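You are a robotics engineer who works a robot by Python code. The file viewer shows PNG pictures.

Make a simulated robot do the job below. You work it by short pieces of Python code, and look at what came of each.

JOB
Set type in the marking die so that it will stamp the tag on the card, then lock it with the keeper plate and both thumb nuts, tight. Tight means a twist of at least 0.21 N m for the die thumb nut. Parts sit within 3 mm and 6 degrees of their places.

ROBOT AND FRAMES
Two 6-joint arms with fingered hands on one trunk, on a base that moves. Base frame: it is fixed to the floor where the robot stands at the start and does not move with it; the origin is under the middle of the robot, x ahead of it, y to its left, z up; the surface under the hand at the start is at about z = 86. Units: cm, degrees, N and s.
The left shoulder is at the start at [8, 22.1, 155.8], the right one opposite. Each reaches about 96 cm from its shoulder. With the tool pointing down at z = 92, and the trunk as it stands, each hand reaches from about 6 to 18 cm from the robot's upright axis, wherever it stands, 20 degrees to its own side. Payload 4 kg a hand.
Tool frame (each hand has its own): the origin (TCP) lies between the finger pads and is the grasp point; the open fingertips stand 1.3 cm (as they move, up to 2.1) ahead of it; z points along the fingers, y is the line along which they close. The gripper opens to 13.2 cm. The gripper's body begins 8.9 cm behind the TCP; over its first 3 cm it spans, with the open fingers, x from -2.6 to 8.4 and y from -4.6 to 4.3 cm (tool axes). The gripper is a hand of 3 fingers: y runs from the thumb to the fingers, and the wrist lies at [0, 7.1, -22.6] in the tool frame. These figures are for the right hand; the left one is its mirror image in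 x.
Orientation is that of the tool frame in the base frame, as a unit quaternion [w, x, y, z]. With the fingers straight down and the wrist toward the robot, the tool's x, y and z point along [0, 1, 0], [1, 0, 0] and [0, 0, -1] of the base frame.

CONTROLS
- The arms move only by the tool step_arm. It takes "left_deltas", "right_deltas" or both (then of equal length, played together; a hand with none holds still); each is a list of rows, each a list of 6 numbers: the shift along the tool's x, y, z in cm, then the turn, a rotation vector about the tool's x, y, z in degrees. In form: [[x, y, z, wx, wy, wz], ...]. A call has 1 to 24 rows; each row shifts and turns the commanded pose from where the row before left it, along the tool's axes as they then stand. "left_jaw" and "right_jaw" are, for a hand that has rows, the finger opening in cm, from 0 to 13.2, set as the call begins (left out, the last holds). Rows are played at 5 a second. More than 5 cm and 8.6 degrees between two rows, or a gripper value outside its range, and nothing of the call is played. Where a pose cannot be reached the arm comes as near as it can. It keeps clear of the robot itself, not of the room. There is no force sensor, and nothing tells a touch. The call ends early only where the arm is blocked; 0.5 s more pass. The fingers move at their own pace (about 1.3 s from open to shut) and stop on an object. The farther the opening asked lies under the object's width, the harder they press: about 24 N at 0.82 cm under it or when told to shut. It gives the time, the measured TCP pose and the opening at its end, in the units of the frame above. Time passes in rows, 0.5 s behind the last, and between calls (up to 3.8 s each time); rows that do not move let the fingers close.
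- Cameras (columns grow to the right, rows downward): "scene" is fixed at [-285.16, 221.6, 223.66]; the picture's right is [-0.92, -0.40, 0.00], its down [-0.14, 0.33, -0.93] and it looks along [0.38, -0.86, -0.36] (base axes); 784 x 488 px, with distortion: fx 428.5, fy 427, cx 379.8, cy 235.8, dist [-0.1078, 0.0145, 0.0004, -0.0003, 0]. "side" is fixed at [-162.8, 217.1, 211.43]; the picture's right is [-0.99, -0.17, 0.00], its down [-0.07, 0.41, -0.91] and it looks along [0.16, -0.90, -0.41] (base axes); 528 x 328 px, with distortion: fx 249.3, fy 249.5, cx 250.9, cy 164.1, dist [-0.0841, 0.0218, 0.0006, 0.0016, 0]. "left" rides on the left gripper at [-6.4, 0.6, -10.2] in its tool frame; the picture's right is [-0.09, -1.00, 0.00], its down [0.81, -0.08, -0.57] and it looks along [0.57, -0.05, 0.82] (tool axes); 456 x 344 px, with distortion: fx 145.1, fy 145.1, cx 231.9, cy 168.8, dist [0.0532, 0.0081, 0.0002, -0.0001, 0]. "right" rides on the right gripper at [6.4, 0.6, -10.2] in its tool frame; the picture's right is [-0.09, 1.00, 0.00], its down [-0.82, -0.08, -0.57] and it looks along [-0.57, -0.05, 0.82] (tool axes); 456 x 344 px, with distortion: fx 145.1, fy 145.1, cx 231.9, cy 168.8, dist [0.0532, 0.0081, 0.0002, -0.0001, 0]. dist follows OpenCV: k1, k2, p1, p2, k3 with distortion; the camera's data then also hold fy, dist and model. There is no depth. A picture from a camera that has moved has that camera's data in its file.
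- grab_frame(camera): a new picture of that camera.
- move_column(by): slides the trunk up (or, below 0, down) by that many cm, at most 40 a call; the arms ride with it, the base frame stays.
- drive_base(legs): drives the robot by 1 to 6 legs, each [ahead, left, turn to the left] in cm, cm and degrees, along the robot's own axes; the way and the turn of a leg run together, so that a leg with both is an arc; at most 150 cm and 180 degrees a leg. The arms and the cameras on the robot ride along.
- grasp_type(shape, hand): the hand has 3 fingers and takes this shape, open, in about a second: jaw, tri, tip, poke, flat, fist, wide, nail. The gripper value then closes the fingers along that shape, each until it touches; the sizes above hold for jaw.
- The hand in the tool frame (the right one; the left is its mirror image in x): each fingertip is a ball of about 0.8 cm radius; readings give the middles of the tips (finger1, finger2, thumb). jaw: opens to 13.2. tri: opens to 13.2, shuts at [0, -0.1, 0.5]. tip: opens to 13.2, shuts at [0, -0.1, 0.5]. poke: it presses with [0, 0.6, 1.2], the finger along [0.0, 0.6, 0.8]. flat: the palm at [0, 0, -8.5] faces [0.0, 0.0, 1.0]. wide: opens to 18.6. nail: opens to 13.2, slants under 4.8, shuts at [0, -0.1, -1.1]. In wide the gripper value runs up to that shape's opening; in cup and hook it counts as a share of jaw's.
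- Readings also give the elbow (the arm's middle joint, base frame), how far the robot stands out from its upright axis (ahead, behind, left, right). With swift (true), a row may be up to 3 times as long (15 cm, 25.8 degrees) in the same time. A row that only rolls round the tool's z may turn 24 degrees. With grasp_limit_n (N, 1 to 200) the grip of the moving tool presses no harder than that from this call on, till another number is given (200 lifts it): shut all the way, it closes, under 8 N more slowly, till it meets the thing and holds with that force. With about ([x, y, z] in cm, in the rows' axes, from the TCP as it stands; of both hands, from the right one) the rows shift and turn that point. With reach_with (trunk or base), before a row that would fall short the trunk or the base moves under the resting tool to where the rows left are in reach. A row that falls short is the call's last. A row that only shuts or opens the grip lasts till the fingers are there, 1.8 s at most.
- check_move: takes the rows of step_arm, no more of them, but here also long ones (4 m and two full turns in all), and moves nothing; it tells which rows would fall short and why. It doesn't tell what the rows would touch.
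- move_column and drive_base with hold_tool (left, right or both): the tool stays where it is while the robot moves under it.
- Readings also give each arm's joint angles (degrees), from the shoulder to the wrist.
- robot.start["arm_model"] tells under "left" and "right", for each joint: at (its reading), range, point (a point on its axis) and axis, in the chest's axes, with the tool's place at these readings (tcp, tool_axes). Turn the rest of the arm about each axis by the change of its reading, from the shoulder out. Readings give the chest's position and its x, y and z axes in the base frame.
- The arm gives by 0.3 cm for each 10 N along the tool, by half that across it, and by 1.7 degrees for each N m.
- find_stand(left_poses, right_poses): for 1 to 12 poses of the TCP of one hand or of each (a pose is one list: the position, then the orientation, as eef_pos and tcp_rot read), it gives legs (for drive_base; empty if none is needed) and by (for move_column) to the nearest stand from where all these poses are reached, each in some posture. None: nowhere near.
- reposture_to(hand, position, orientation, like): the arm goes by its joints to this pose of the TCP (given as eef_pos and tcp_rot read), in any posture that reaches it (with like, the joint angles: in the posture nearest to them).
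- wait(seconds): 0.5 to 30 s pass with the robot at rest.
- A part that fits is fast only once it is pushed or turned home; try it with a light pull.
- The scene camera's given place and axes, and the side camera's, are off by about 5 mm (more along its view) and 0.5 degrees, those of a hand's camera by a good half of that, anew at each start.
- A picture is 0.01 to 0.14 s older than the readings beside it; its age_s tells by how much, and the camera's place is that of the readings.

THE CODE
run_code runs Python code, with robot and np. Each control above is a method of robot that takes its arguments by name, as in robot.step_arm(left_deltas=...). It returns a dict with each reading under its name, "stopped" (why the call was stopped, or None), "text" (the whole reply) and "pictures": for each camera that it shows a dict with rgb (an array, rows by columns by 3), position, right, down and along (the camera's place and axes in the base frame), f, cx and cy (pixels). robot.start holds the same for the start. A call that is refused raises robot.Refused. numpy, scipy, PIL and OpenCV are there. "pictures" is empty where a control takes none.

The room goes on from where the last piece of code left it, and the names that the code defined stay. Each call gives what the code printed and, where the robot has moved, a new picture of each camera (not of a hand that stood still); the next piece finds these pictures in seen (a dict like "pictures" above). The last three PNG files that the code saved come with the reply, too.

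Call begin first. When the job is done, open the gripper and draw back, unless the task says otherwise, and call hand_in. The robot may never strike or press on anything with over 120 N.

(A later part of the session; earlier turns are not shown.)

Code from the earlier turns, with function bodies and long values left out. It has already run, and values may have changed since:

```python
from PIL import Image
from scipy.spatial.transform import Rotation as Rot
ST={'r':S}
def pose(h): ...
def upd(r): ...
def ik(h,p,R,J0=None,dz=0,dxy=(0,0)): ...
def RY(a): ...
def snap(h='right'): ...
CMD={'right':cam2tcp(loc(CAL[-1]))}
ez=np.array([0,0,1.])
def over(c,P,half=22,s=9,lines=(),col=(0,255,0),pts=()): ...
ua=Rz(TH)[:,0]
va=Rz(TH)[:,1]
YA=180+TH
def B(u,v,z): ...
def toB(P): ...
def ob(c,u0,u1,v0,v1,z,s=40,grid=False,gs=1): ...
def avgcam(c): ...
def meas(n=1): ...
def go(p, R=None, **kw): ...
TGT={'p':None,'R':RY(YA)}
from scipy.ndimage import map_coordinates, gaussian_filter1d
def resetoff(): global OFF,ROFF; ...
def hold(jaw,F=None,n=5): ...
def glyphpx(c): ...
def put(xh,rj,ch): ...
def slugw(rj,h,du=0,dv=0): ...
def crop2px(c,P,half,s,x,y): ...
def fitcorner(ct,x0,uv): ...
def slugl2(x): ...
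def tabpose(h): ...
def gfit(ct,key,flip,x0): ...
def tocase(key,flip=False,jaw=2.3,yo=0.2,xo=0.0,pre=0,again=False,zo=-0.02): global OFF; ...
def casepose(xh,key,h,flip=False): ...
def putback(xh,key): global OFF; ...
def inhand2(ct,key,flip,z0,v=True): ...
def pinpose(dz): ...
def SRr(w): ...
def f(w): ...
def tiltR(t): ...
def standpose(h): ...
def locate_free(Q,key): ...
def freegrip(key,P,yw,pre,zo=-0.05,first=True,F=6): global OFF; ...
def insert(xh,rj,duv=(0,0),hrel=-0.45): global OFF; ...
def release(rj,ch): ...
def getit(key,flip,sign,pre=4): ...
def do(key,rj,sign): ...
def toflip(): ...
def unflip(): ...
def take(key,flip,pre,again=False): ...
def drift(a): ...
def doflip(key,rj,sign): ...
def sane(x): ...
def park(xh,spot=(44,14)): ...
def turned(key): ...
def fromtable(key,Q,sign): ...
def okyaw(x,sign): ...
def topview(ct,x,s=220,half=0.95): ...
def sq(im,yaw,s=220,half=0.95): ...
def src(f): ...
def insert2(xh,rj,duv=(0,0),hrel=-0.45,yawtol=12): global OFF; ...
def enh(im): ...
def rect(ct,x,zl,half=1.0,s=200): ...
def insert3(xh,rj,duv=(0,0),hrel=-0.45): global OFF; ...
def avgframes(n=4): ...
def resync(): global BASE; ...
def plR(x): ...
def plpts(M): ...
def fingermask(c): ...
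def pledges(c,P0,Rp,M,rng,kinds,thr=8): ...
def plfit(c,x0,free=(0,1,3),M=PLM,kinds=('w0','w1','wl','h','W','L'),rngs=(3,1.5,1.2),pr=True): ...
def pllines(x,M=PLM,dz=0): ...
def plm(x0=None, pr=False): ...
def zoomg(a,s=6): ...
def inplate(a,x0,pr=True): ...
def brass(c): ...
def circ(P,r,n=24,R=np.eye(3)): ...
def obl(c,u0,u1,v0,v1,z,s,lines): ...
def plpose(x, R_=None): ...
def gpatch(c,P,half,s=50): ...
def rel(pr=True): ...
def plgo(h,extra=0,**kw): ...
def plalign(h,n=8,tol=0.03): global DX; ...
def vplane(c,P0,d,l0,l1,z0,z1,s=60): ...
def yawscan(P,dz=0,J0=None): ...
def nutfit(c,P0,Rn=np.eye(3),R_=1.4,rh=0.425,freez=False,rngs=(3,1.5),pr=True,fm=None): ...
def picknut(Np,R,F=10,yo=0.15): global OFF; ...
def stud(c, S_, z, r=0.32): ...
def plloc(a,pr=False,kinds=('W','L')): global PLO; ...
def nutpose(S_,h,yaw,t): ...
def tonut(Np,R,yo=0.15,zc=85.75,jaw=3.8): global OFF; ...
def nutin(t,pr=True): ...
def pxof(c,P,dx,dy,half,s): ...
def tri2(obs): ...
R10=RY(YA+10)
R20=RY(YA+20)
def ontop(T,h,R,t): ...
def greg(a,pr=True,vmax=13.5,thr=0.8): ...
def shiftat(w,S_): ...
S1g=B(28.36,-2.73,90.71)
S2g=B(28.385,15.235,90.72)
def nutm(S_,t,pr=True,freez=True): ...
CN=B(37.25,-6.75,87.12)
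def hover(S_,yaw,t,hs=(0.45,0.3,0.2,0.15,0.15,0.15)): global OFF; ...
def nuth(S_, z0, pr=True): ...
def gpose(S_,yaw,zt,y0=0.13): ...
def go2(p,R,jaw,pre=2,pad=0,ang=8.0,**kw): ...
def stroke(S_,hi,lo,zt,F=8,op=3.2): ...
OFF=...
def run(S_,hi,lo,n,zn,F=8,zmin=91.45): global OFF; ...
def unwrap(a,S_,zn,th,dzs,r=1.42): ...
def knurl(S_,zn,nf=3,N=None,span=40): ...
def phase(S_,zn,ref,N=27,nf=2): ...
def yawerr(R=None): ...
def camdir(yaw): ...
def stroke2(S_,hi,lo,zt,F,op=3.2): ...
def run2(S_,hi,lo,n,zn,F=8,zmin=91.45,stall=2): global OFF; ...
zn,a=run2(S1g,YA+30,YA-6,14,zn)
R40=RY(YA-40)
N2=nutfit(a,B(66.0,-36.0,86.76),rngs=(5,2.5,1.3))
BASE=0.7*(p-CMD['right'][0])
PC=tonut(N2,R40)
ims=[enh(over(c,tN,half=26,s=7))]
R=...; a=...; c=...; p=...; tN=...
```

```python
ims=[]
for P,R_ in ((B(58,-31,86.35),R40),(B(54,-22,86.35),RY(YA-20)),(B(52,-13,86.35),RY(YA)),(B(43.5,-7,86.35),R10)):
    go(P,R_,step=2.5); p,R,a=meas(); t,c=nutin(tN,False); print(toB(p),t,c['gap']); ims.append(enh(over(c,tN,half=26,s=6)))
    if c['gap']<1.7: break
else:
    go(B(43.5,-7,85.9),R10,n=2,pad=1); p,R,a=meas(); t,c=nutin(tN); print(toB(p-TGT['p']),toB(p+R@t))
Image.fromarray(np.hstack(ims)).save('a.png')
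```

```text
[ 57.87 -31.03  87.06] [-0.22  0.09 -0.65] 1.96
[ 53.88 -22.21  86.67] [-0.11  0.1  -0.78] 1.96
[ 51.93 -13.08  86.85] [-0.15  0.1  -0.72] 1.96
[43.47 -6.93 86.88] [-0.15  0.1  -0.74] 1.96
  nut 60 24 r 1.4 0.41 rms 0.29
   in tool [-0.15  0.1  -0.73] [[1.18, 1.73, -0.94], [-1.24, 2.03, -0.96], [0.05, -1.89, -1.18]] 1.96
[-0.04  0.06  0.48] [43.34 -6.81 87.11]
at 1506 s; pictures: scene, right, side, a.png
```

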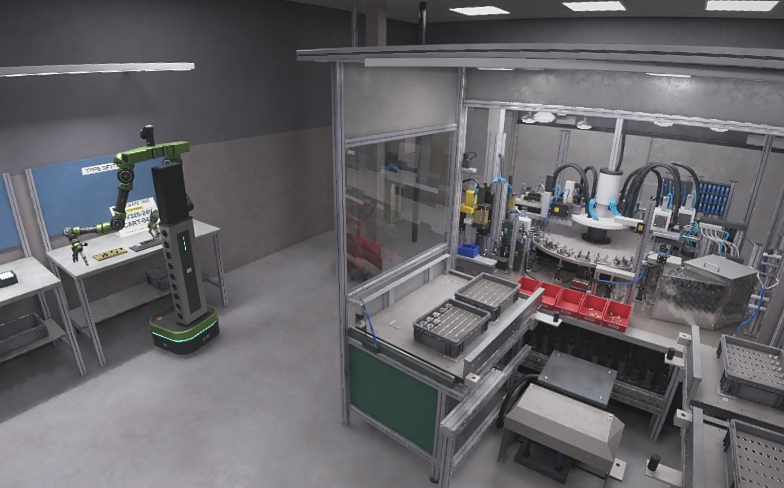

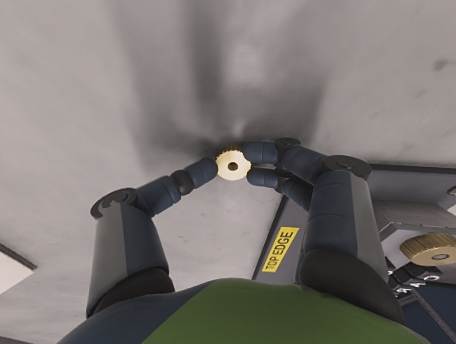

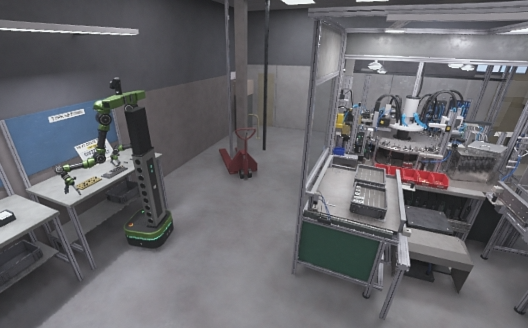

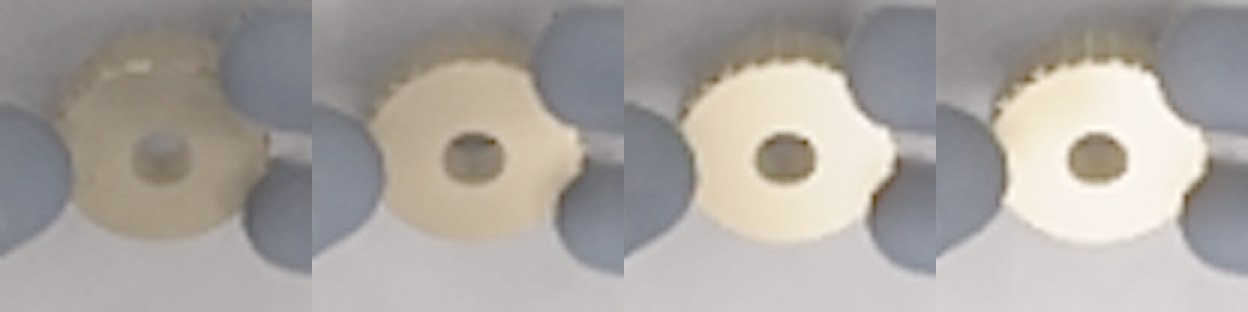

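```python
tN=t.copy(); OFF=OFF+0.9*(p-TGT['p']); BASE=OFF.copy(); print(BASE)
go(np.r_[TGT['p'][:2],ontop(CN,0.45,R20,tN)[0][2]],R10,n=3); go(*ontop(CN,0.45,R20,tN),n=4,pad=1)
for h in (0.3,0.15,-0.05,-0.2):
    go(*ontop(CN,h,R20,tN),n=1,pad=0); p,R,a=meas(); t,c=nutin(tN,False); e=p-TGT['p']; print(h,toB(e),t,toB(p+R@t),c['gap'],ST['r']['chest position'][0])
    if h>0.1: OFF=OFF+0.6*e
    elif e[2]>0.12 or t[2]<tN[2]-0.1: break
hold(3.4,n=4); p,R,a=meas(); NC=nutfit(a,np.r_[(p+R@t)[:2],88.03]); print(toB(NC))
PC=np.r_[NC[:2],0]-0.13*R20[:,1]
for z in (87.15,87.15,87.1,86.85,86.7):
    go(PC+z*ez,R20,n=1,pad=1); p,R,a=meas(); P=nutfit(a,NC,pr=False,freez=True); e=p-(P-NC)-TGT['p']; print(z,toB(e),a['tips'][:,2],ST['r']['chest position'][0])
    if z>87: OFF=OFF+0.6*e
hold(0,4,n=7); p,R,a=meas(); tN,c=nutin(R.T@(NC-p)); print(R.T@(nutfit(a,NC)-p)); ims=[enh(over(c,tN,half=26,s=6))]
go(*ontop(CN-0.7*ua+0.5*va,0.35,R20,tN),n=3)
for k in range(3):
    go(TGT['p']+[0,0,0.3*(-1)**k],n=1,pad=12); t,c=nutin(tN,False); print(ST['r']['clock'],t,c['gap'],c['tips'][:,1:].tolist())
    ims.append(enh(over(c,tN,half=26,s=6)))
    if c['gap']<1.7: break
Image.fromarray(np.hstack(ims)).save('a.png')
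```

```text
[ 0.37  0.81 -0.14]
0.3 [-0.08 -0.11  0.01] [-0.13  0.09 -0.75] [37.18 -6.88 88.35] 1.95 0.08
0.15 [-0.06 -0.03  0.12] [-0.14  0.09 -0.75] [37.21 -6.79 88.31] 1.95 0.09
-0.05 [0.03 0.04 0.01] [-0.1   0.09 -0.8 ] [37.3  -6.76 88.06] 1.95 0.09
-0.2 [0.05 0.04 0.13] [-0.1   0.09 -0.82] [37.32 -6.75 88.04] 1.96 0.07
  nut 72 24 r 1.412 0.406 rms 0.17
[37.31 -6.84 88.03]
87.15 [ 0.01 -0.11 -0.1 ] [-1.   -1.03 -1.15] 0.09
87.15 [ 0.   -0.07 -0.04] [-1.   -1.03 -1.15] 0.09
87.1 [ 0.06 -0.   -0.01] [-1.   -1.03 -1.15] 0.09
86.85 [-0.03  0.07 -0.01] [-1.   -1.08 -1.15] 0.06
86.7 [-0.02  0.04  0.06] [-1.   -1.21 -1.15] 0.04
  nut 64 24 r 1.4 0.408 rms 0.36
   in tool [-0.06  0.16 -1.2 ] [[1.16, 1.84, -1.08], [-1.16, 1.95, -1.2], [0.05, -1.89, -1.08]] 2.05
  nut 63 24 r 1.401 0.407 rms 0.34
[-0.06  0.16 -1.19]
1521.2 [-0.14  0.17 -1.06] 2.04 [[1.84, -1.08], [1.95, -1.07], [-1.8, -1.07]]
1523.9 [-0.02  0.19 -1.22] 2.0 [[1.85, -0.98], [1.95, -1.07], [-1.8, -1.07]]
1526.6 [-0.01  0.19 -1.21] 2.0 [[1.85, -0.98], [1.95, -1.07], [-1.8, -1.07]]
at 1527 s; pictures: scene, right, side, a.png
```

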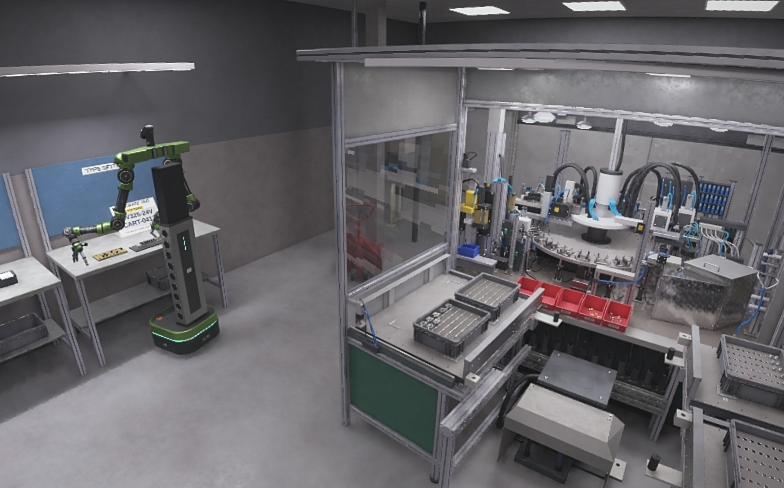

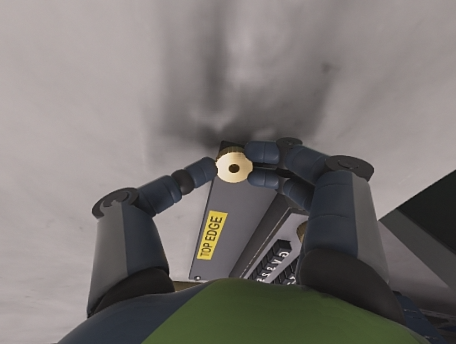

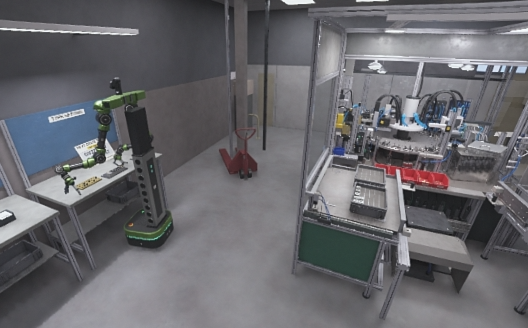

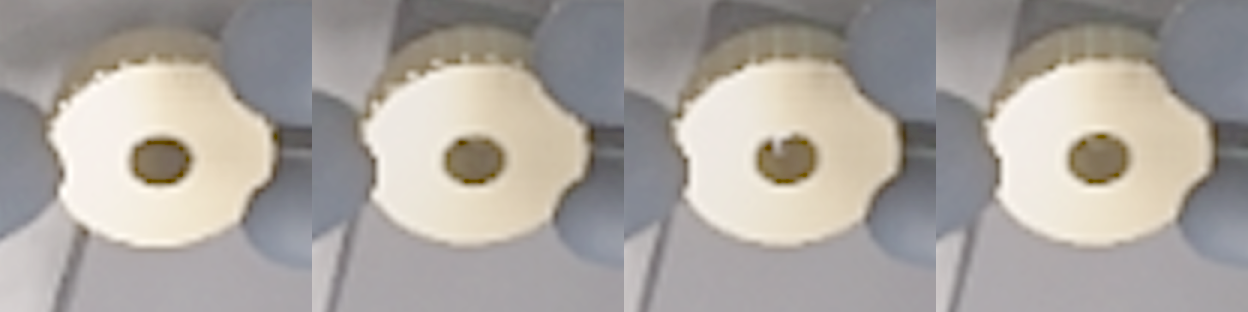

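```python
tN=np.array([-0.04,0.19,-1.17]); BASE=OFF.copy()
zc=nutpose(S2g,0.9,YA+3,tN)[0][2]
go(np.r_[TGT['p'][:2],zc],step=0.9); go(B(35.5,13,zc),RY(YA+3),step=1.8); go(*nutpose(S2g,0.9,YA+3,tN),step=1.6)
t,a=hover(S2g,YA+3,tN,hs=(0.6,0.4,0.25,0.15,0.1,0.1,0.1,0.1))
Image.fromarray(enh(over(a,S2g+.5*ez,half=45,s=8))).save('a.png')
```

```text
nut-stud [0.18 0.05 0.64] in tool [-0.04  0.19 -1.17] err [0.17 0.05 0.03] w [-0.02  0.07 -0.02  0.03] 1.96 0.28
  nut-stud [-0.01 -0.05  0.42] in tool [-0.04  0.19 -1.17] err [-0.01 -0.05  0.02] w [-0.05  0.01 -0.02  0.02] 1.96 0.28
  nut-stud [ 0.01 -0.01  0.17] in tool [-0.04  0.19 -1.17] err [ 0.01 -0.01 -0.08] w [ 0.06  0.07 -0.01  0.03] 1.96 0.28
at 1535 s; pictures: scene, right, side, a.png
```

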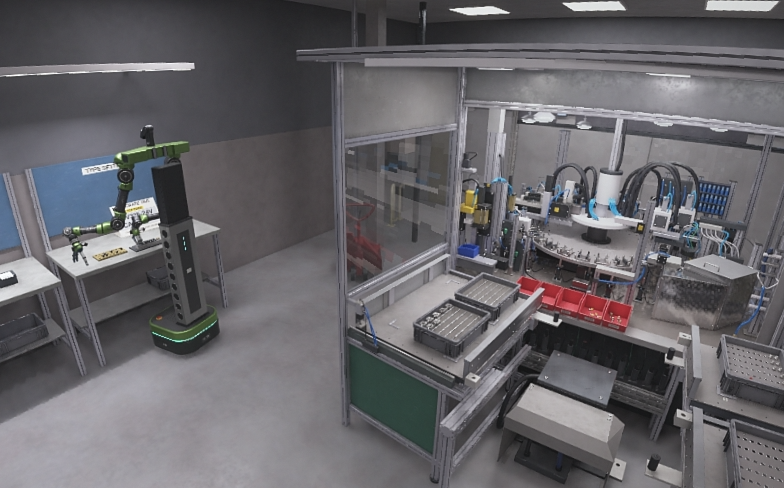

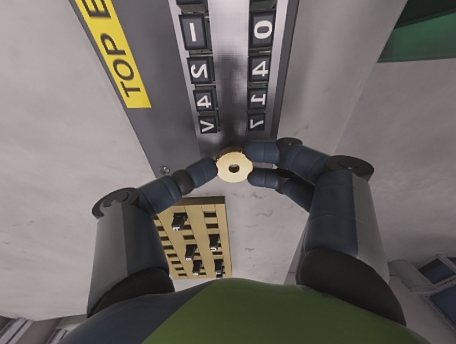

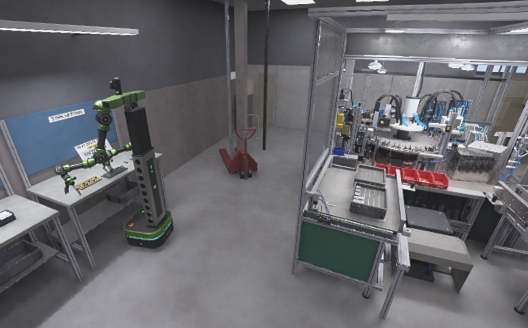

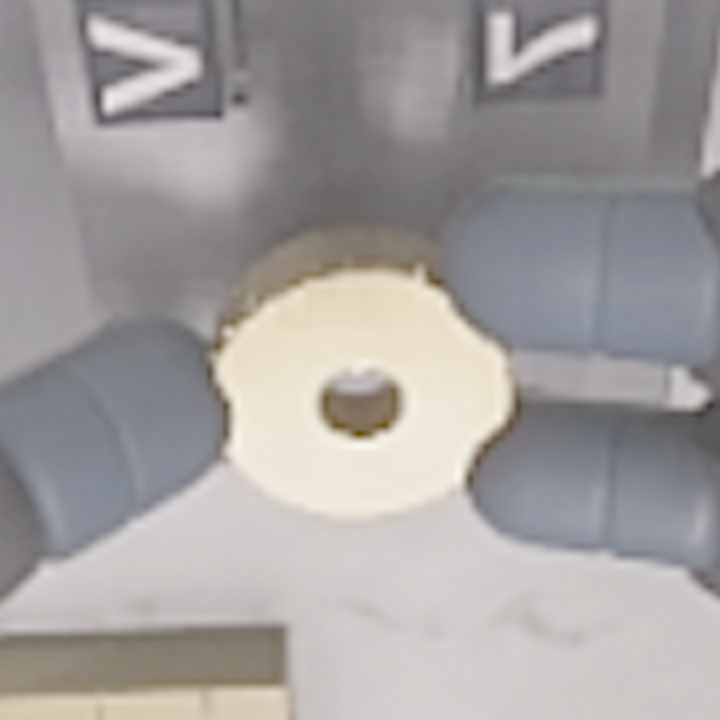

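```python
ims=[]
for h in (0.05,-0.12,-0.28,-0.42,-0.52):
    go(*nutpose(S2g,h,YA+3,tN),n=1,pad=1); p,R,a,t2,d=nutm(S2g,tN,freez=False); ims.append(enh(over(a,S2g+.5*ez,half=20,s=6)))
    e=p-TGT['p']
    if h>0: OFF=OFF+0.5*e*[1,1,0]
    if e[2]>0.17 or np.linalg.norm((t2-tN)[:2])>0.15: break
print(h,a['tips'])
Image.fromarray(np.hstack(ims)).save('a.png')
```

```text
nut-stud [ 0.02 -0.08 -0.05] in tool [-0.02  0.19 -1.17] err [ 0.02 -0.06 -0.1 ] w [ 0.06 -0.04 -0.01  0.02] 1.96 0.27
  nut-stud [ 0.02 -0.14 -0.22] in tool [ 0.02  0.19 -1.17] err [ 0.01 -0.08 -0.1 ] w [ 0.04  0.02 -0.02  0.01] 1.95 0.27
  nut-stud [ 0.02 -0.12 -0.25] in tool [ 0.01  0.17 -1.17] err [ 0.   -0.07  0.03] w [ 0.03  0.02 -0.02  0.01] 1.99 0.26
  nut-stud [ 0.02 -0.07 -0.33] in tool [-0.02  0.14 -1.17] err [-0.03 -0.04  0.09] w [-0.09  0.04 -0.    0.01] 1.99 0.21
  nut-stud [ 0.02 -0.06 -0.34] in tool [-0.02  0.14 -1.17] err [-0.03 -0.04  0.18] w [-0.09  0.04  0.    0.  ] 1.99 0.19
-0.52 [[ 1.2   1.83 -1.  ]
 [-1.14  1.9  -1.25]
 [-0.02 -1.91 -1.09]]
at 1538 s; pictures: scene, right, side, a.png
```

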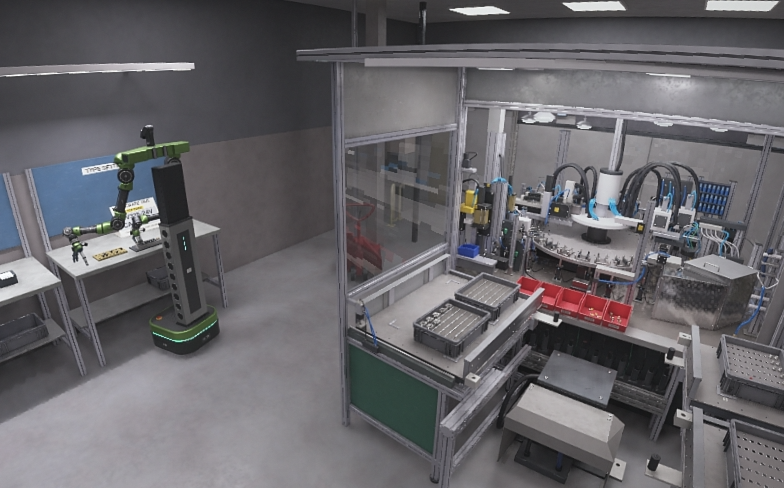

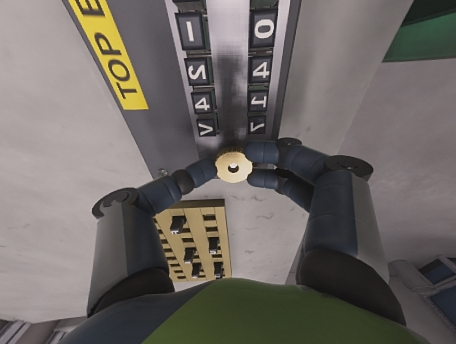

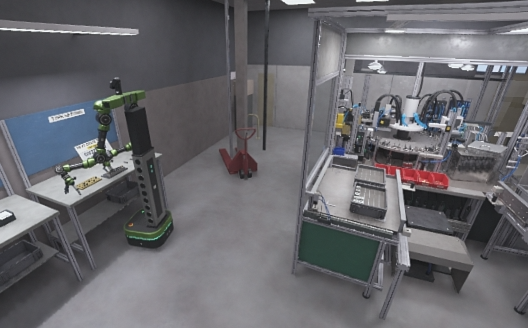

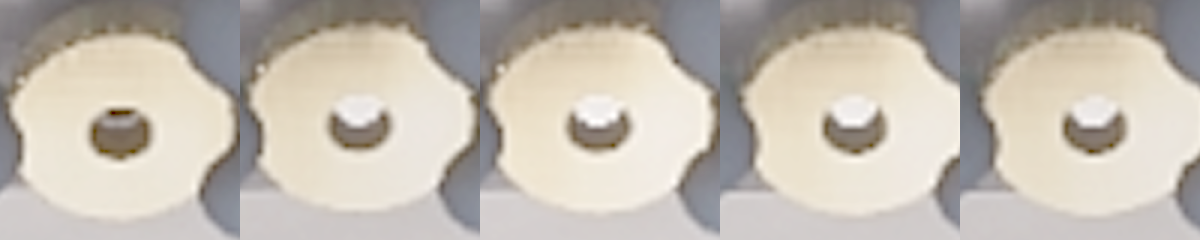

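```python
tN=np.array([-0.01,0.14,-1.17]); ims=[]
go(*nutpose(S2g,-0.47,YA+3,tN),n=1,pad=1,jaw=0,grasp_limit_n=7)
go(*nutpose(S2g,-0.49,YA-26,tN),ang=6,pad=1); p,R,a,t2,d=nutm(S2g,tN,freez=False); ims.append(enh(over(a,S2g+.5*ez,half=30,s=7)))
for h in (-0.22,-0.02):
    go(*nutpose(S2g,h,YA-26,tN),n=1,pad=1); p,R,a,t2,d=nutm(S2g,tN,freez=False); ims.append(enh(over(a,S2g+.5*ez,half=30,s=7)))
go(*nutpose(S2g,-0.4,YA-26,tN),n=1,pad=1); p,R,a,t2,d=nutm(S2g,tN,freez=False)
Image.fromarray(np.hstack(ims)).save('a.png')
```

```text
nut-stud [ 0.02 -0.03 -0.4 ] in tool [-0.04  0.13 -1.17] err [-0.   -0.04  0.09] w [-0.04 -0.04 -0.    0.03] 1.97 0.22
  nut-stud [-0.01 -0.06 -0.34] in tool [ 0.01  0.14 -1.17] err [-0.01 -0.04 -0.12] w [-0.02 -0.    0.   -0.03] 1.91 0.22
  nut-stud [-0.02 -0.09 -0.29] in tool [ 0.04  0.14 -1.17] err [ 0.01 -0.05 -0.27] w [-0.05 -0.01 -0.   -0.02] 1.89 0.23
  nut-stud [-0.01 -0.06 -0.35] in tool [ 0.03  0.13 -1.17] err [ 0.   -0.02  0.05] w [-0.03  0.01 -0.01  0.03] 1.91 0.23
at 1541 s; pictures: scene, right, side, a.png
```

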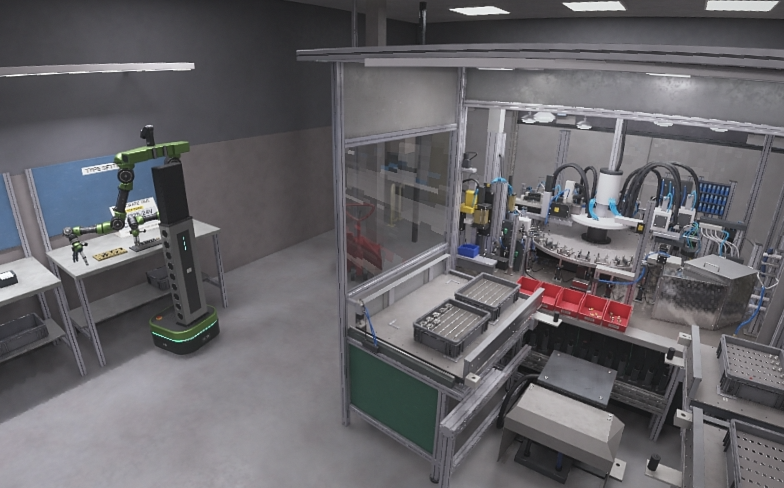

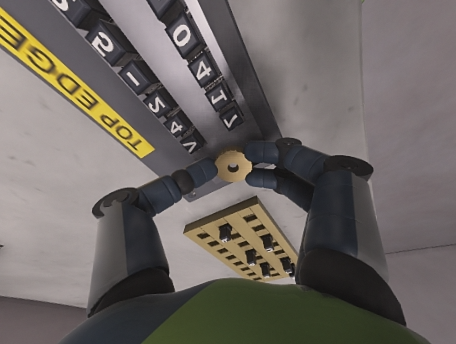

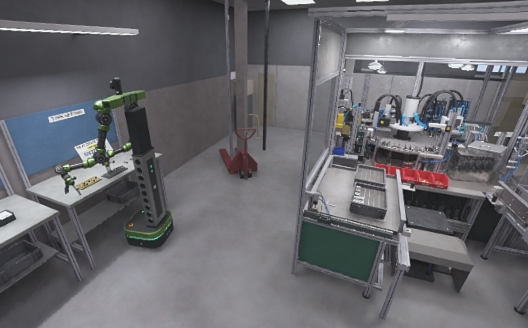

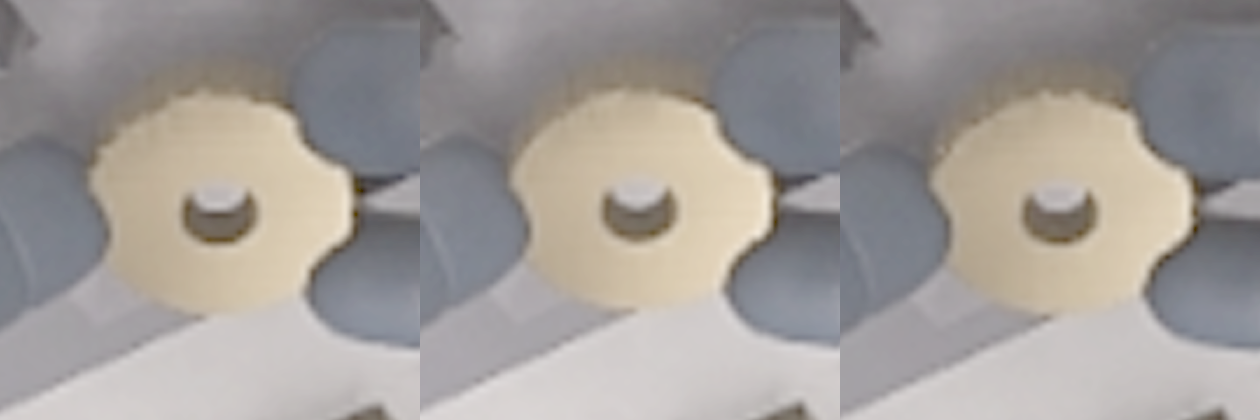

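```python
hold(3.4,n=3); go(TGT['p']+[0,0,4],step=1.3); upd(robot.grasp_type(shape='tip',hand='right')); hold(3.2,n=5)
go(*gpose(S2g,YA+6,93.5),pad=1); zn,p,a=nuth(S2g,91.2)
for z in (92.4,91.9,91.8):
    go(*gpose(S2g,YA+6,z),n=2,pad=1); zn,p,a=nuth(S2g,91.2); OFF=OFF+0.5*(p-TGT['p'])
zn,a=run(S2g,YA+6,YA-30,18,zn)
Image.fromarray(enh(over(a,S2g,half=36,s=7))).save('a.png')
```

```text
nut top 91.19 side 0.01 err [0.03 0.11 0.01] 3.4 [ 1.18 -1.16  0.04]
  nut top 91.2 side 0.02 err [ 0.06  0.03 -0.03] 3.4 [ 1.18 -1.16  0.04]
  nut top 91.22 side 0.01 err [-0.01 -0.01 -0.04] 3.4 [ 1.18 -1.16  0.04]
  nut top 91.2 side 0.02 err [ 0.01 -0.04 -0.02] 3.4 [ 1.18 -1.16  0.04]
0 91.19 gap 2.22 x [ 1.1  -1.15 -0.05] err [0.08 0.07 0.04]
1 91.19 gap 2.17 x [ 1.21 -1.19  0.1 ] err [-0.03 -0.05  0.01]
2 91.13 gap 2.16 x [ 1.24 -1.27 -0.04] err [ 0.03  0.15 -0.01]
3 91.13 gap 2.21 x [ 1.31 -1.19  0.  ] err [-0.04  0.09 -0.03]
4 91.11 gap 2.01 x [ 1.16 -1.18 -0.1 ] err [ 0.01  0.13 -0.  ]
5 91.13 gap 1.86 x [ 1.23 -1.22  0.03] err [-0.01  0.05  0.06]
6 91.1 gap 1.97 x [ 1.25 -1.2   0.  ] err [0.01 0.03 0.2 ]
7 91.09 gap 2.12 x [ 1.18 -1.28 -0.02] err [0.01 0.08 0.16]
8 91.07 gap 2.21 x [ 1.18 -1.18 -0.01] err [0.08 0.07 0.15]
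9 91.05 gap 2.15 x [ 1.25 -1.16 -0.03] err [ 0.01  0.15 -0.02]
10 91.05 gap 2.14 x [ 1.19 -1.22 -0.03] err [0.03 0.11 0.05]
11 91.04 gap 2.23 x [ 1.19 -1.18  0.  ] err [ 0.07  0.03 -0.14]
12 91.05 gap 2.35 x [ 1.16 -1.19 -0.02] err [0.06 0.06 0.02]
13 91.03 gap 2.03 x [ 1.23 -1.13 -0.04] err [ 0.02 -0.03  0.06]
14 91.04 gap 2.01 x [ 1.25 -1.11 -0.09] err [0.08 0.01 0.02]
15 91.01 gap 2.12 x [ 1.23 -1.22 -0.01] err [0.09 0.02 0.03]
16 91.0 gap 2.17 x [ 1.14 -1.15  0.07] err [ 0.04  0.09 -0.01]
17 90.98 gap 2.09 x [ 1.24 -1.18  0.03] err [-0.04  0.05 -0.03]
at 1646 s; pictures: scene, right, side, a.png
```

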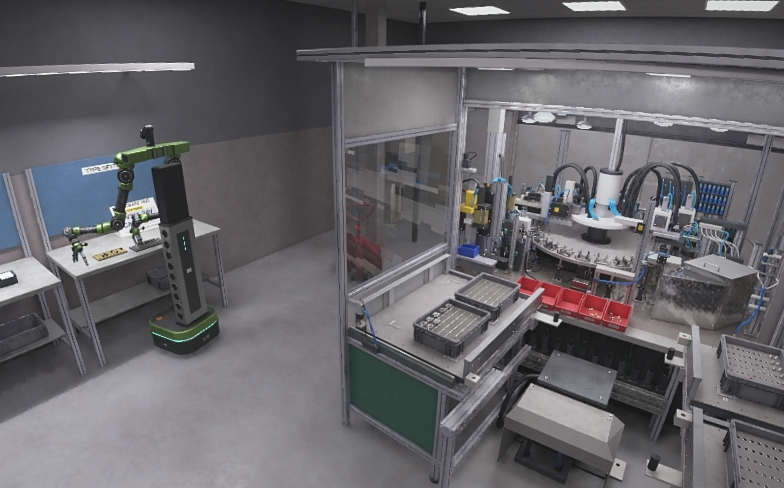

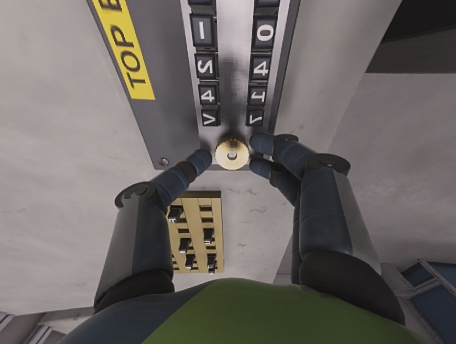

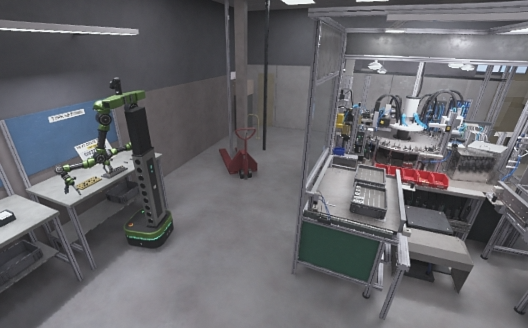

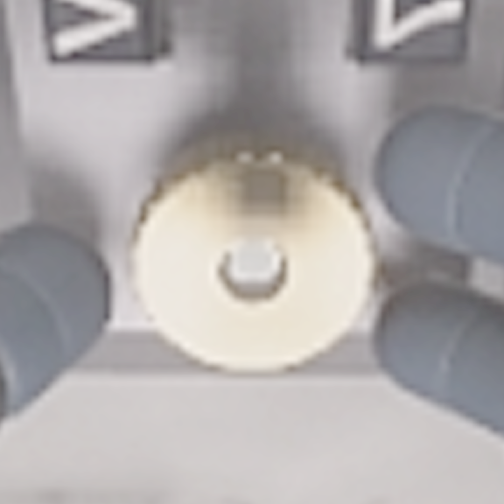

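```python
zn,a=run(S2g,YA+6,YA-30,20,zn)
Image.fromarray(enh(over(a,S2g,half=36,s=7))).save('a.png')
```

```text
0 90.97 gap 2.0 x [ 1.14 -1.19  0.  ] err [-0.07  0.01  0.11]
1 90.96 gap 1.96 x [ 1.23 -1.24  0.07] err [ 0.07  0.07 -0.02]
2 90.93 gap 2.28 x [ 1.26 -1.21  0.06] err [ 0.09 -0.01 -0.03]
3 90.95 gap 2.32 x [ 1.18 -1.22  0.07] err [ 0.06 -0.    0.03]
4 90.91 gap 2.26 x [ 1.18 -1.21  0.07] err [-0.05  0.05 -0.02]
5 90.91 gap 2.29 x [ 1.2  -1.19 -0.05] err [-0.07  0.02  0.01]
6 90.91 gap 2.14 x [ 1.18 -1.2   0.03] err [0.02 0.03 0.09]
7 90.9 gap 2.25 x [ 1.21 -1.28 -0.09] err [ 0.18 -0.    0.01]
8 90.89 gap 2.3 x [ 1.16 -1.2  -0.04] err [0.07 0.02 0.01]
9 90.88 gap 2.39 x [ 1.16 -1.15 -0.02] err [-0.02  0.03  0.03]
10 90.87 gap 2.15 x [ 1.27 -1.14  0.03] err [ 0.07 -0.02  0.1 ]
11 90.85 gap 2.31 x [ 1.2  -1.27 -0.05] err [0.04 0.01 0.07]
12 90.85 gap 2.24 x [ 1.21 -1.24 -0.01] err [-0.06 -0.    0.03]
13 90.84 gap 2.44 x [ 1.16 -1.25  0.05] err [0.1  0.06 0.1 ]
14 90.85 gap 2.41 x [ 1.2  -1.19  0.02] err [0.13 0.01 0.01]
15 90.81 gap 2.5 x [ 1.1  -1.19 -0.01] err [0.02 0.04 0.01]
16 90.79 gap 2.25 x [ 1.22 -1.2  -0.06] err [ 0.09  0.11 -0.07]
17 90.82 gap 2.42 x [ 1.18 -1.21 -0.01] err [0.04 0.02 0.05]
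18 90.8 gap 2.35 x [ 1.22 -1.25  0.02] err [0.09 0.04 0.02]
19 90.79 gap 2.75 x [ 1.14 -1.24  0.  ] err [-0.03 -0.01  0.08]
at 1742 s; pictures: scene, side, a.png
```

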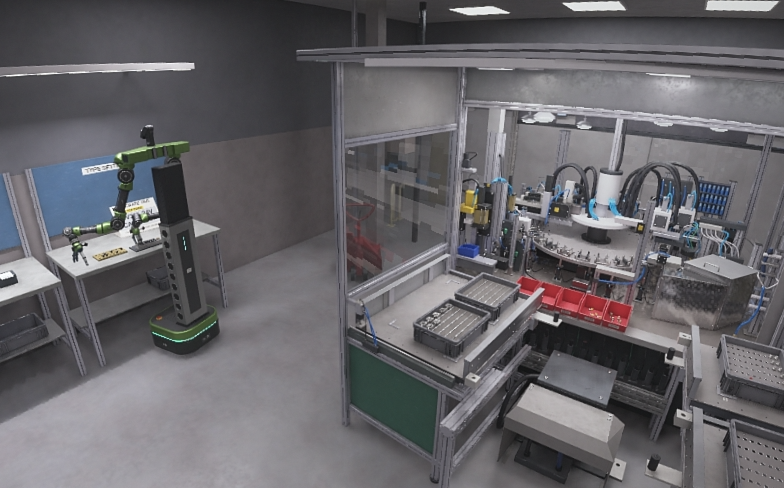

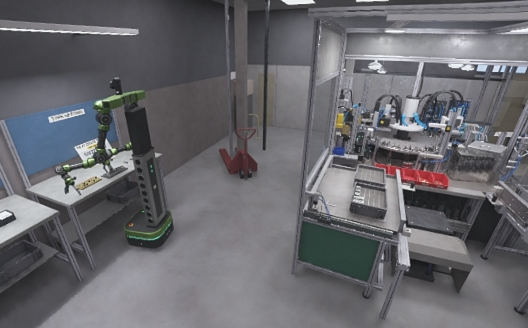

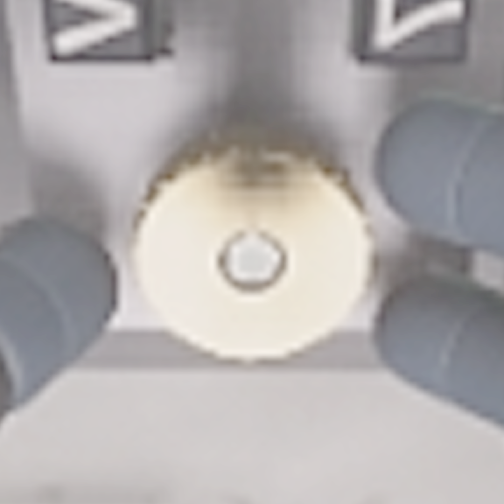

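```python
NT=28
def run2(S_,hi,lo,n,zn,F=8,zmin=91.55,stall=2):
    global OFF
    ref=camdir(hi); ph,am=phase(S_,zn,ref,N=NT); ns=0
    for k in range(n):
        zt=max(zn+0.6,zmin); g,tp,ye,st=stroke2(S_,hi,lo,zt,F); z,p,a=nuth(S_,zn,False); e=p-TGT['p']; OFF=OFF+0.3*np.clip(e,-.2,.2)*[1,1,0.5]
        zn=0.6*zn+0.4*z; ph2,am=phase(S_,zn,ref,N=NT); dp=(ph-ph2+1.3)%(360/NT)-1.3; ph=ph2
        print(k,round(z,2),'turn mod tooth',round(dp,1),'amp',int(am),'yaw lag',round(ye,2),'gap',g,'x',tp[:,0],'err',toB(e))
        ns=ns+1 if abs(dp)<1.2 else 0
        if st or g<1.3 or np.linalg.norm(e)>0.45 or ns>=stall: print('stop',st); break
    return zn,a
zn,a=run2(S2g,YA+6,YA-30,18,zn)
Image.fromarray(enh(over(a,S2g,half=36,s=7))).save('a.png')
```

```text
0 90.78 turn mod tooth 3.2 amp 598 yaw lag -0.21 gap 2.39 x [ 1.23 -1.26 -0.01] err [ 0.1   0.11 -0.05]
1 90.73 turn mod tooth 2.8 amp 428 yaw lag 0.2 gap 2.17 x [ 1.2  -1.16 -0.02] err [-0.    0.16 -0.14]
2 90.72 turn mod tooth 3.1 amp 627 yaw lag -0.06 gap 2.01 x [ 1.23 -1.22  0.03] err [ 0.02  0.06 -0.04]
3 90.74 turn mod tooth 2.3 amp 554 yaw lag 1.07 gap 2.75 x [ 1.18 -1.22 -0.02] err [ 0.06 -0.01 -0.06]
4 90.71 turn mod tooth 3.9 amp 370 yaw lag -0.06 gap 2.04 x [ 1.24 -1.25  0.  ] err [-0.11 -0.02 -0.07]
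5 90.71 turn mod tooth 1.4 amp 467 yaw lag 0.41 gap 2.1 x [ 1.16 -1.13 -0.02] err [ 0.02  0.1  -0.06]
6 90.73 turn mod tooth -0.7 amp 642 yaw lag 0.56 gap 2.43 x [ 1.24 -1.24 -0.01] err [ 0.    0.13 -0.09]
7 90.75 turn mod tooth 0.0 amp 434 yaw lag 0.56 gap 2.17 x [ 1.18 -1.14  0.03] err [ 0.06  0.04 -0.01]
stop None
at 1779 s; pictures: scene, side, a.png
```

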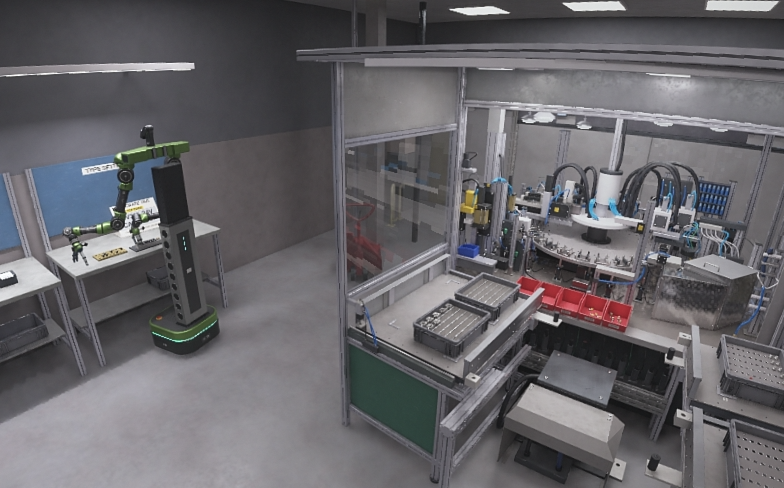

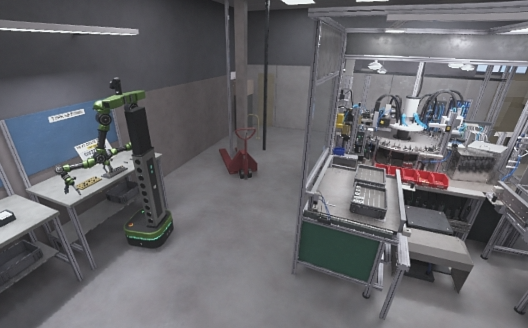

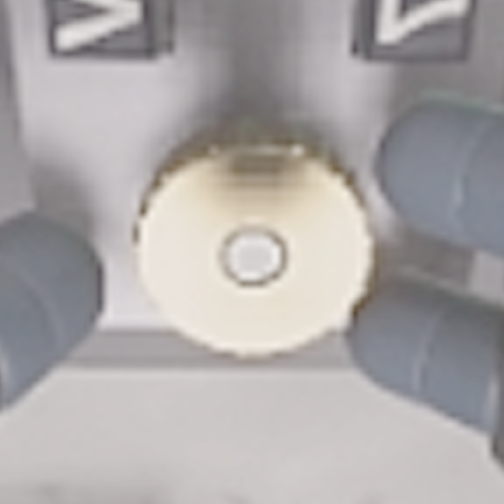

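```python
c=snap(); print(c['tips'].tolist(),c['gap'],toB(c['tp']))
ims=[enh(over(avgcam(c),S2g,half=36,s=6))]
go(TGT['p']+[0,0,0.5],n=1,pad=2); c=snap(); print(c['tips'].tolist(),c['gap'],toB(c['tp'])); ims.append(enh(over(avgcam(c),S2g,half=36,s=6)))
hold(3.8,n=3); c=snap(); print(c['tips'].tolist(),c['gap']); ims.append(enh(over(avgcam(c),S2g,half=36,s=6)))
Image.fromarray(np.hstack(ims)).save('a.png')
```

```text
[[1.16, 2.52, 0.52], [-1.2, 2.18, 0.47], [-0.05, -2.47, 0.38]] 3.18 [28.52 15.37 91.59]
[[1.12, 2.42, 0.59], [-1.32, 2.32, 0.49], [0.0, -2.38, 0.38]] 3.19 [28.58 15.22 92.03]
[[1.2, 2.65, 0.6], [-1.18, 2.75, 0.58], [-0.08, -2.78, 0.4]] 3.84
at 1781 s; pictures: scene, right, side, a.png
```

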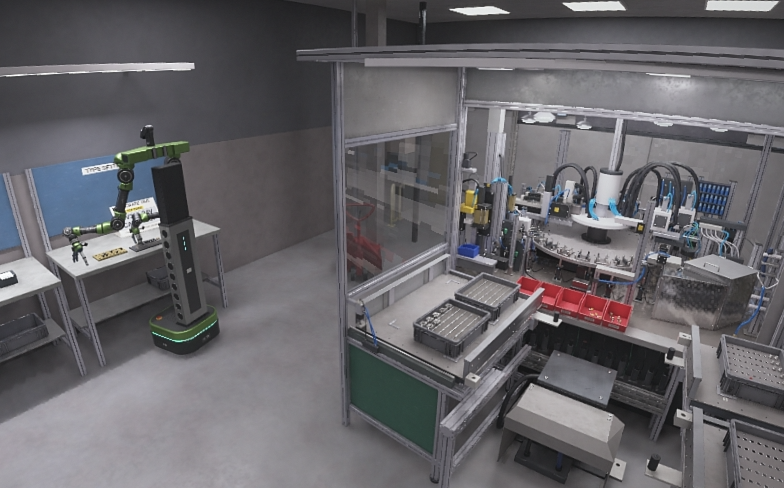

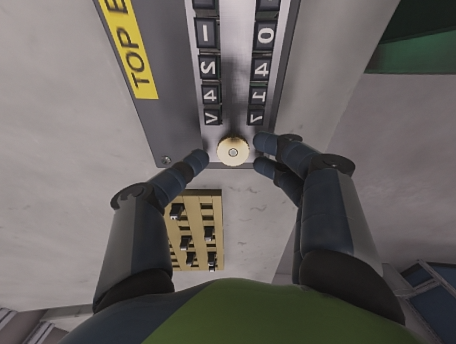

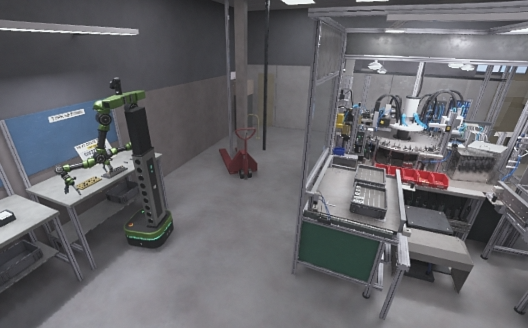

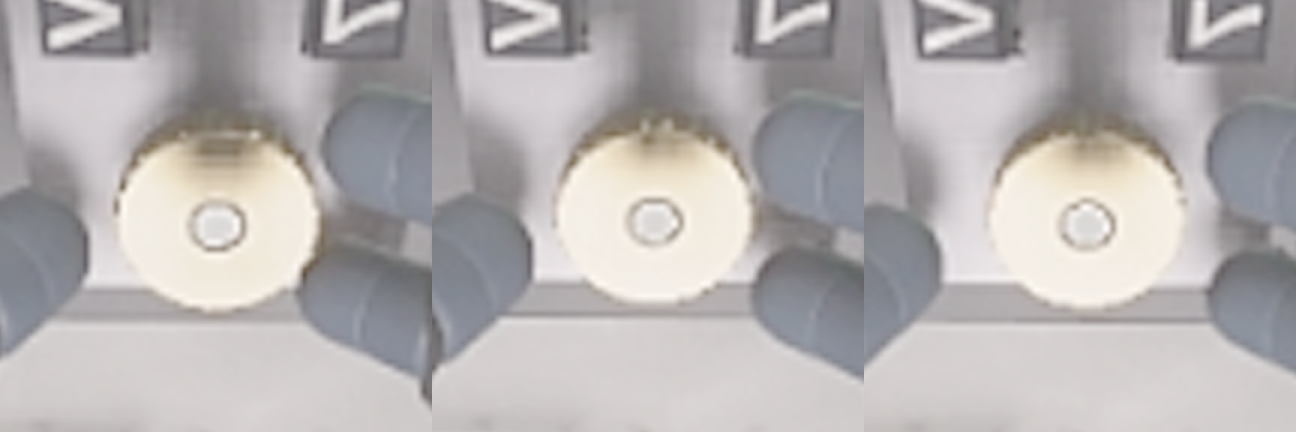

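```python
def phase2(S_,zn,nf=2,lo=-45,hi=35,ref0=0.0):
    c=avgframes(nf); a=avgcam(c); P=nutfit(a,np.r_[S_[:2],zn]+0.06*ez,pr=False,rngs=(2.5,1.3))
    d=a['position']-P; cd=np.degrees(np.arctan2(d[1],d[0]))
    th=np.radians(cd+np.arange(lo,hi+.1,.5)); U=unwrap(a,P,P[2],th,np.arange(0.0,0.3,0.02))
    s_=U.mean(0); s_=(s_-gaussian_filter1d(s_,12))*np.hanning(len(s_)); z=(s_*np.exp(-1j*NT*(th-np.radians(ref0)))).sum()
    return -np.degrees(np.angle(z))/NT,abs(z),a
def tstroke(S_,hi,lo,zt,F,step=4.0,op=3.6,log=True):
    global OFF
    go(*gpose(S_,hi,zt+0.6),jaw=op,ang=8); go(*gpose(S_,hi,zt),n=2,pad=1); z,p,a=nuth(S_,90.7,False); e=p-TGT['p']; OFF=OFF+0.5*np.clip(e,-.2,.2)
    if np.linalg.norm(e)>0.1: go(*gpose(S_,hi,zt),n=1,pad=1); z,p,a=nuth(S_,90.7,False); e=p-TGT['p']
    ph0,am0,_=phase2(S_,90.7,lo=-50,hi=50)
    if F: hold(0,F,n=3)
    tp0=np.array(ST['r']['right_fingertips']); g0=ST['r']['right_finger_gap']; L=[]; ims=[]
    for y in np.arange(hi-step,lo-.01,-step):
        go(*gpose(S_,y,zt),n=1); L.append(yawerr())
    tp=np.array(ST['r']['right_fingertips']); g=ST['r']['right_finger_gap']; c=snap(); y1=yawerr()
    if F: hold(op,n=2)
    y2=yawerr()
    go(*gpose(S_,lo,zt+0.6),n=1); go(*gpose(S_,hi,zt+0.6),ang=8); go(*gpose(S_,hi,zt),n=2,pad=1); ph1,am1,_=phase2(S_,90.7,lo=-50,hi=50)
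    dp=(ph0-ph1+1.5)%(360/NT)-1.5
    print('F',F,'top',round(z,2),'e',toB(e),'lag',np.round(L,2),'mean',round(np.mean(L[1:]),2),'let go',round(y1-y2,2),'turn',round(dp,1),int(am0),int(am1),'gap',g0,g,'tips',tp[:,0],tp[:,2])
    return np.mean(L[1:]),dp,enh(over(avgcam(c),S_,half=36,s=5))
ims=[]
for F in (0,0,12,12):
    m,dp,im=tstroke(S2g,YA+4,YA-16,91.55,F); ims.append(im)
Image.fromarray(np.hstack(ims[1:])).save('a.png')
```

```text
F 0 top 90.73 e [ 0.02  0.04 -0.03] lag [ 0.06 -0.18  0.04 -0.1  -0.01] mean -0.06 let go 0.0 turn -0.1 617 504 gap 3.68 3.65 tips [ 1.27 -1.26 -0.02] [0.49 0.57 0.39]
F 0 top 90.73 e [-0.03  0.02  0.  ] lag [-0.1  -0.27 -0.12 -0.25 -0.16] mean -0.2 let go 0.0 turn -0.1 655 197 gap 3.75 3.75 tips [ 1.27 -1.19 -0.02] [0.49 0.57 0.39]
F 12 top 90.72 e [ 0.02  0.02 -0.04] lag [ 0.06  0.3  -0.12  0.   -0.01] mean 0.04 let go 0.1 turn 1.8 735 613 gap 2.79 2.17 tips [ 1.25 -1.21 -0.03] [0.33 0.38 0.31]
F 12 top 90.73 e [-0.08  0.03 -0.05] lag [ 0.06 -0.02  0.29  0.32  0.41] mean 0.25 let go 0.31 turn 8.9 635 850 gap 2.51 2.41 tips [ 1.21 -1.19 -0.03] [0.5  0.5  0.19]
at 1820 s; pictures: scene, right, side, a.png
```

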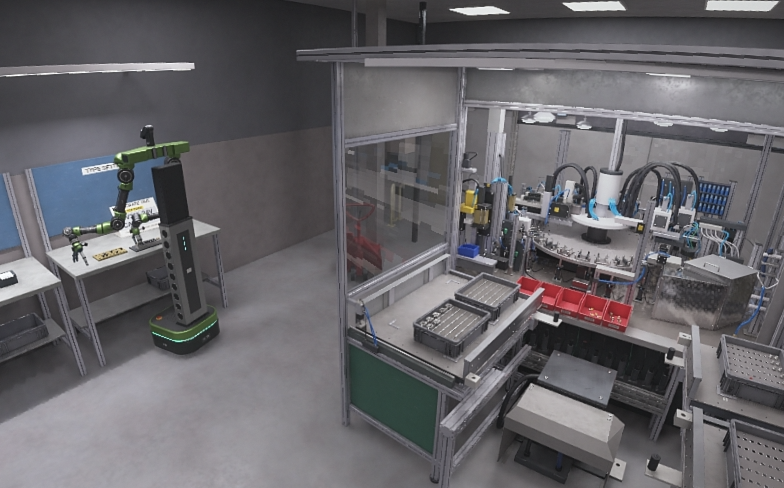

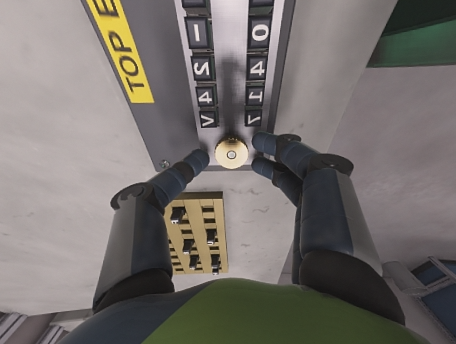

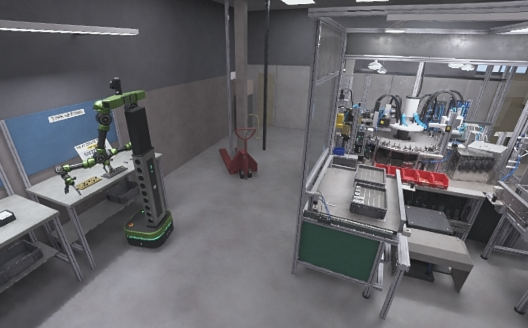

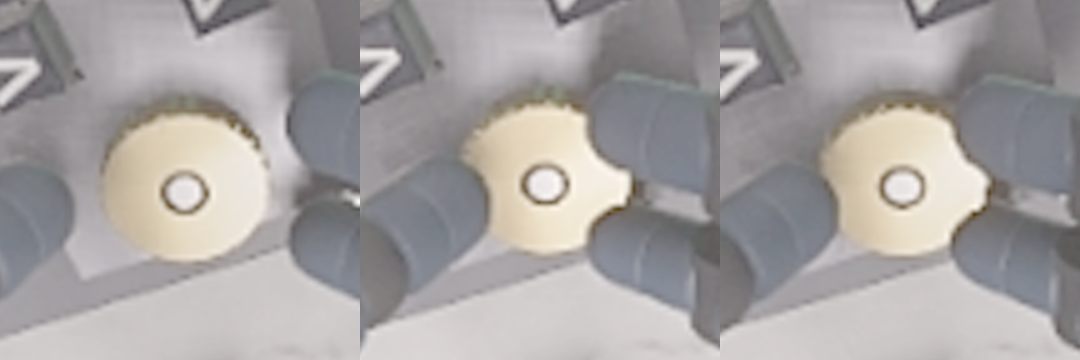

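```python
def tstroke(S_,hi,lo,zt,F,step=4.0,op=3.6,wait=7):
    global OFF
    go(*gpose(S_,hi,zt+0.6),jaw=op,ang=8); go(*gpose(S_,hi,zt),n=2,pad=1); z,p,a=nuth(S_,90.7,False); e=p-TGT['p']; OFF=OFF+0.5*np.clip(e,-.2,.2)
    if np.linalg.norm(e)>0.1: go(*gpose(S_,hi,zt),n=1,pad=1); z,p,a=nuth(S_,90.7,False); e=p-TGT['p']
    ph0,am0,_=phase2(S_,90.7,lo=-50,hi=50)
    if F: hold(0,F,n=wait)
    tp0=np.array(ST['r']['right_fingertips']); g0=ST['r']['right_finger_gap']; L=[]
    for y in np.arange(hi-step,lo-.01,-step):
        go(*gpose(S_,y,zt),n=1); L.append(yawerr())
        if ST['r']['right_finger_gap']<1.2 or L[-1]>1.1: break
    tp=np.array(ST['r']['right_fingertips']); g=ST['r']['right_finger_gap']; c=snap(); y1=yawerr(); ez_=(c['tp']-TGT['p'])[2]
    if F: hold(op,n=2)
    y2=yawerr()
    go(*gpose(S_,y,zt+0.6),n=1); go(*gpose(S_,hi,zt+0.6),ang=8); go(*gpose(S_,hi,zt),n=2,pad=1); ph1,am1,_=phase2(S_,90.7,lo=-50,hi=50)
    dp=(ph0-ph1+1.5)%(360/NT)-1.5
    print('F',F,'top',round(z,2),'e',toB(e),'lag',np.round(L,2),'let go',round(y1-y2,2),'turn',round(dp,1),int(am0),int(am1),'gap',g0,g,'tipz',tp[:,2],'dz',round(ez_,2))
    return L,dp,enh(over(avgcam(c),S_,half=36,s=5))
ims=[]
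for F in (16,16,20):
    m,dp,im=tstroke(S2g,YA+4,YA-8,91.52,F,step=3); ims.append(im)
Image.fromarray(np.hstack(ims)).save('a.png')
```

```text
F 16 top 90.76 e [-0.09  0.04 -0.01] lag [0.28 0.27 0.57 0.77] let go 0.73 turn 0.7 794 438 gap 2.26 2.12 tipz [0.55 0.54 0.14] dz 0.0
F 16 top 90.7 e [ 0.05 -0.04  0.01] lag [0.12 0.43 0.31 0.45] let go 0.25 turn 6.6 348 678 gap 2.25 2.15 tipz [0.49 0.54 0.28] dz -0.03
F 20 top 90.69 e [ 0.07  0.06 -0.  ] lag [0.2  0.34 0.57 0.36] let go 0.32 turn 4.5 343 761 gap 2.38 1.88 tipz [0.47 0.37 0.1 ] dz 0.23
at 1852 s; pictures: scene, side, a.png
```

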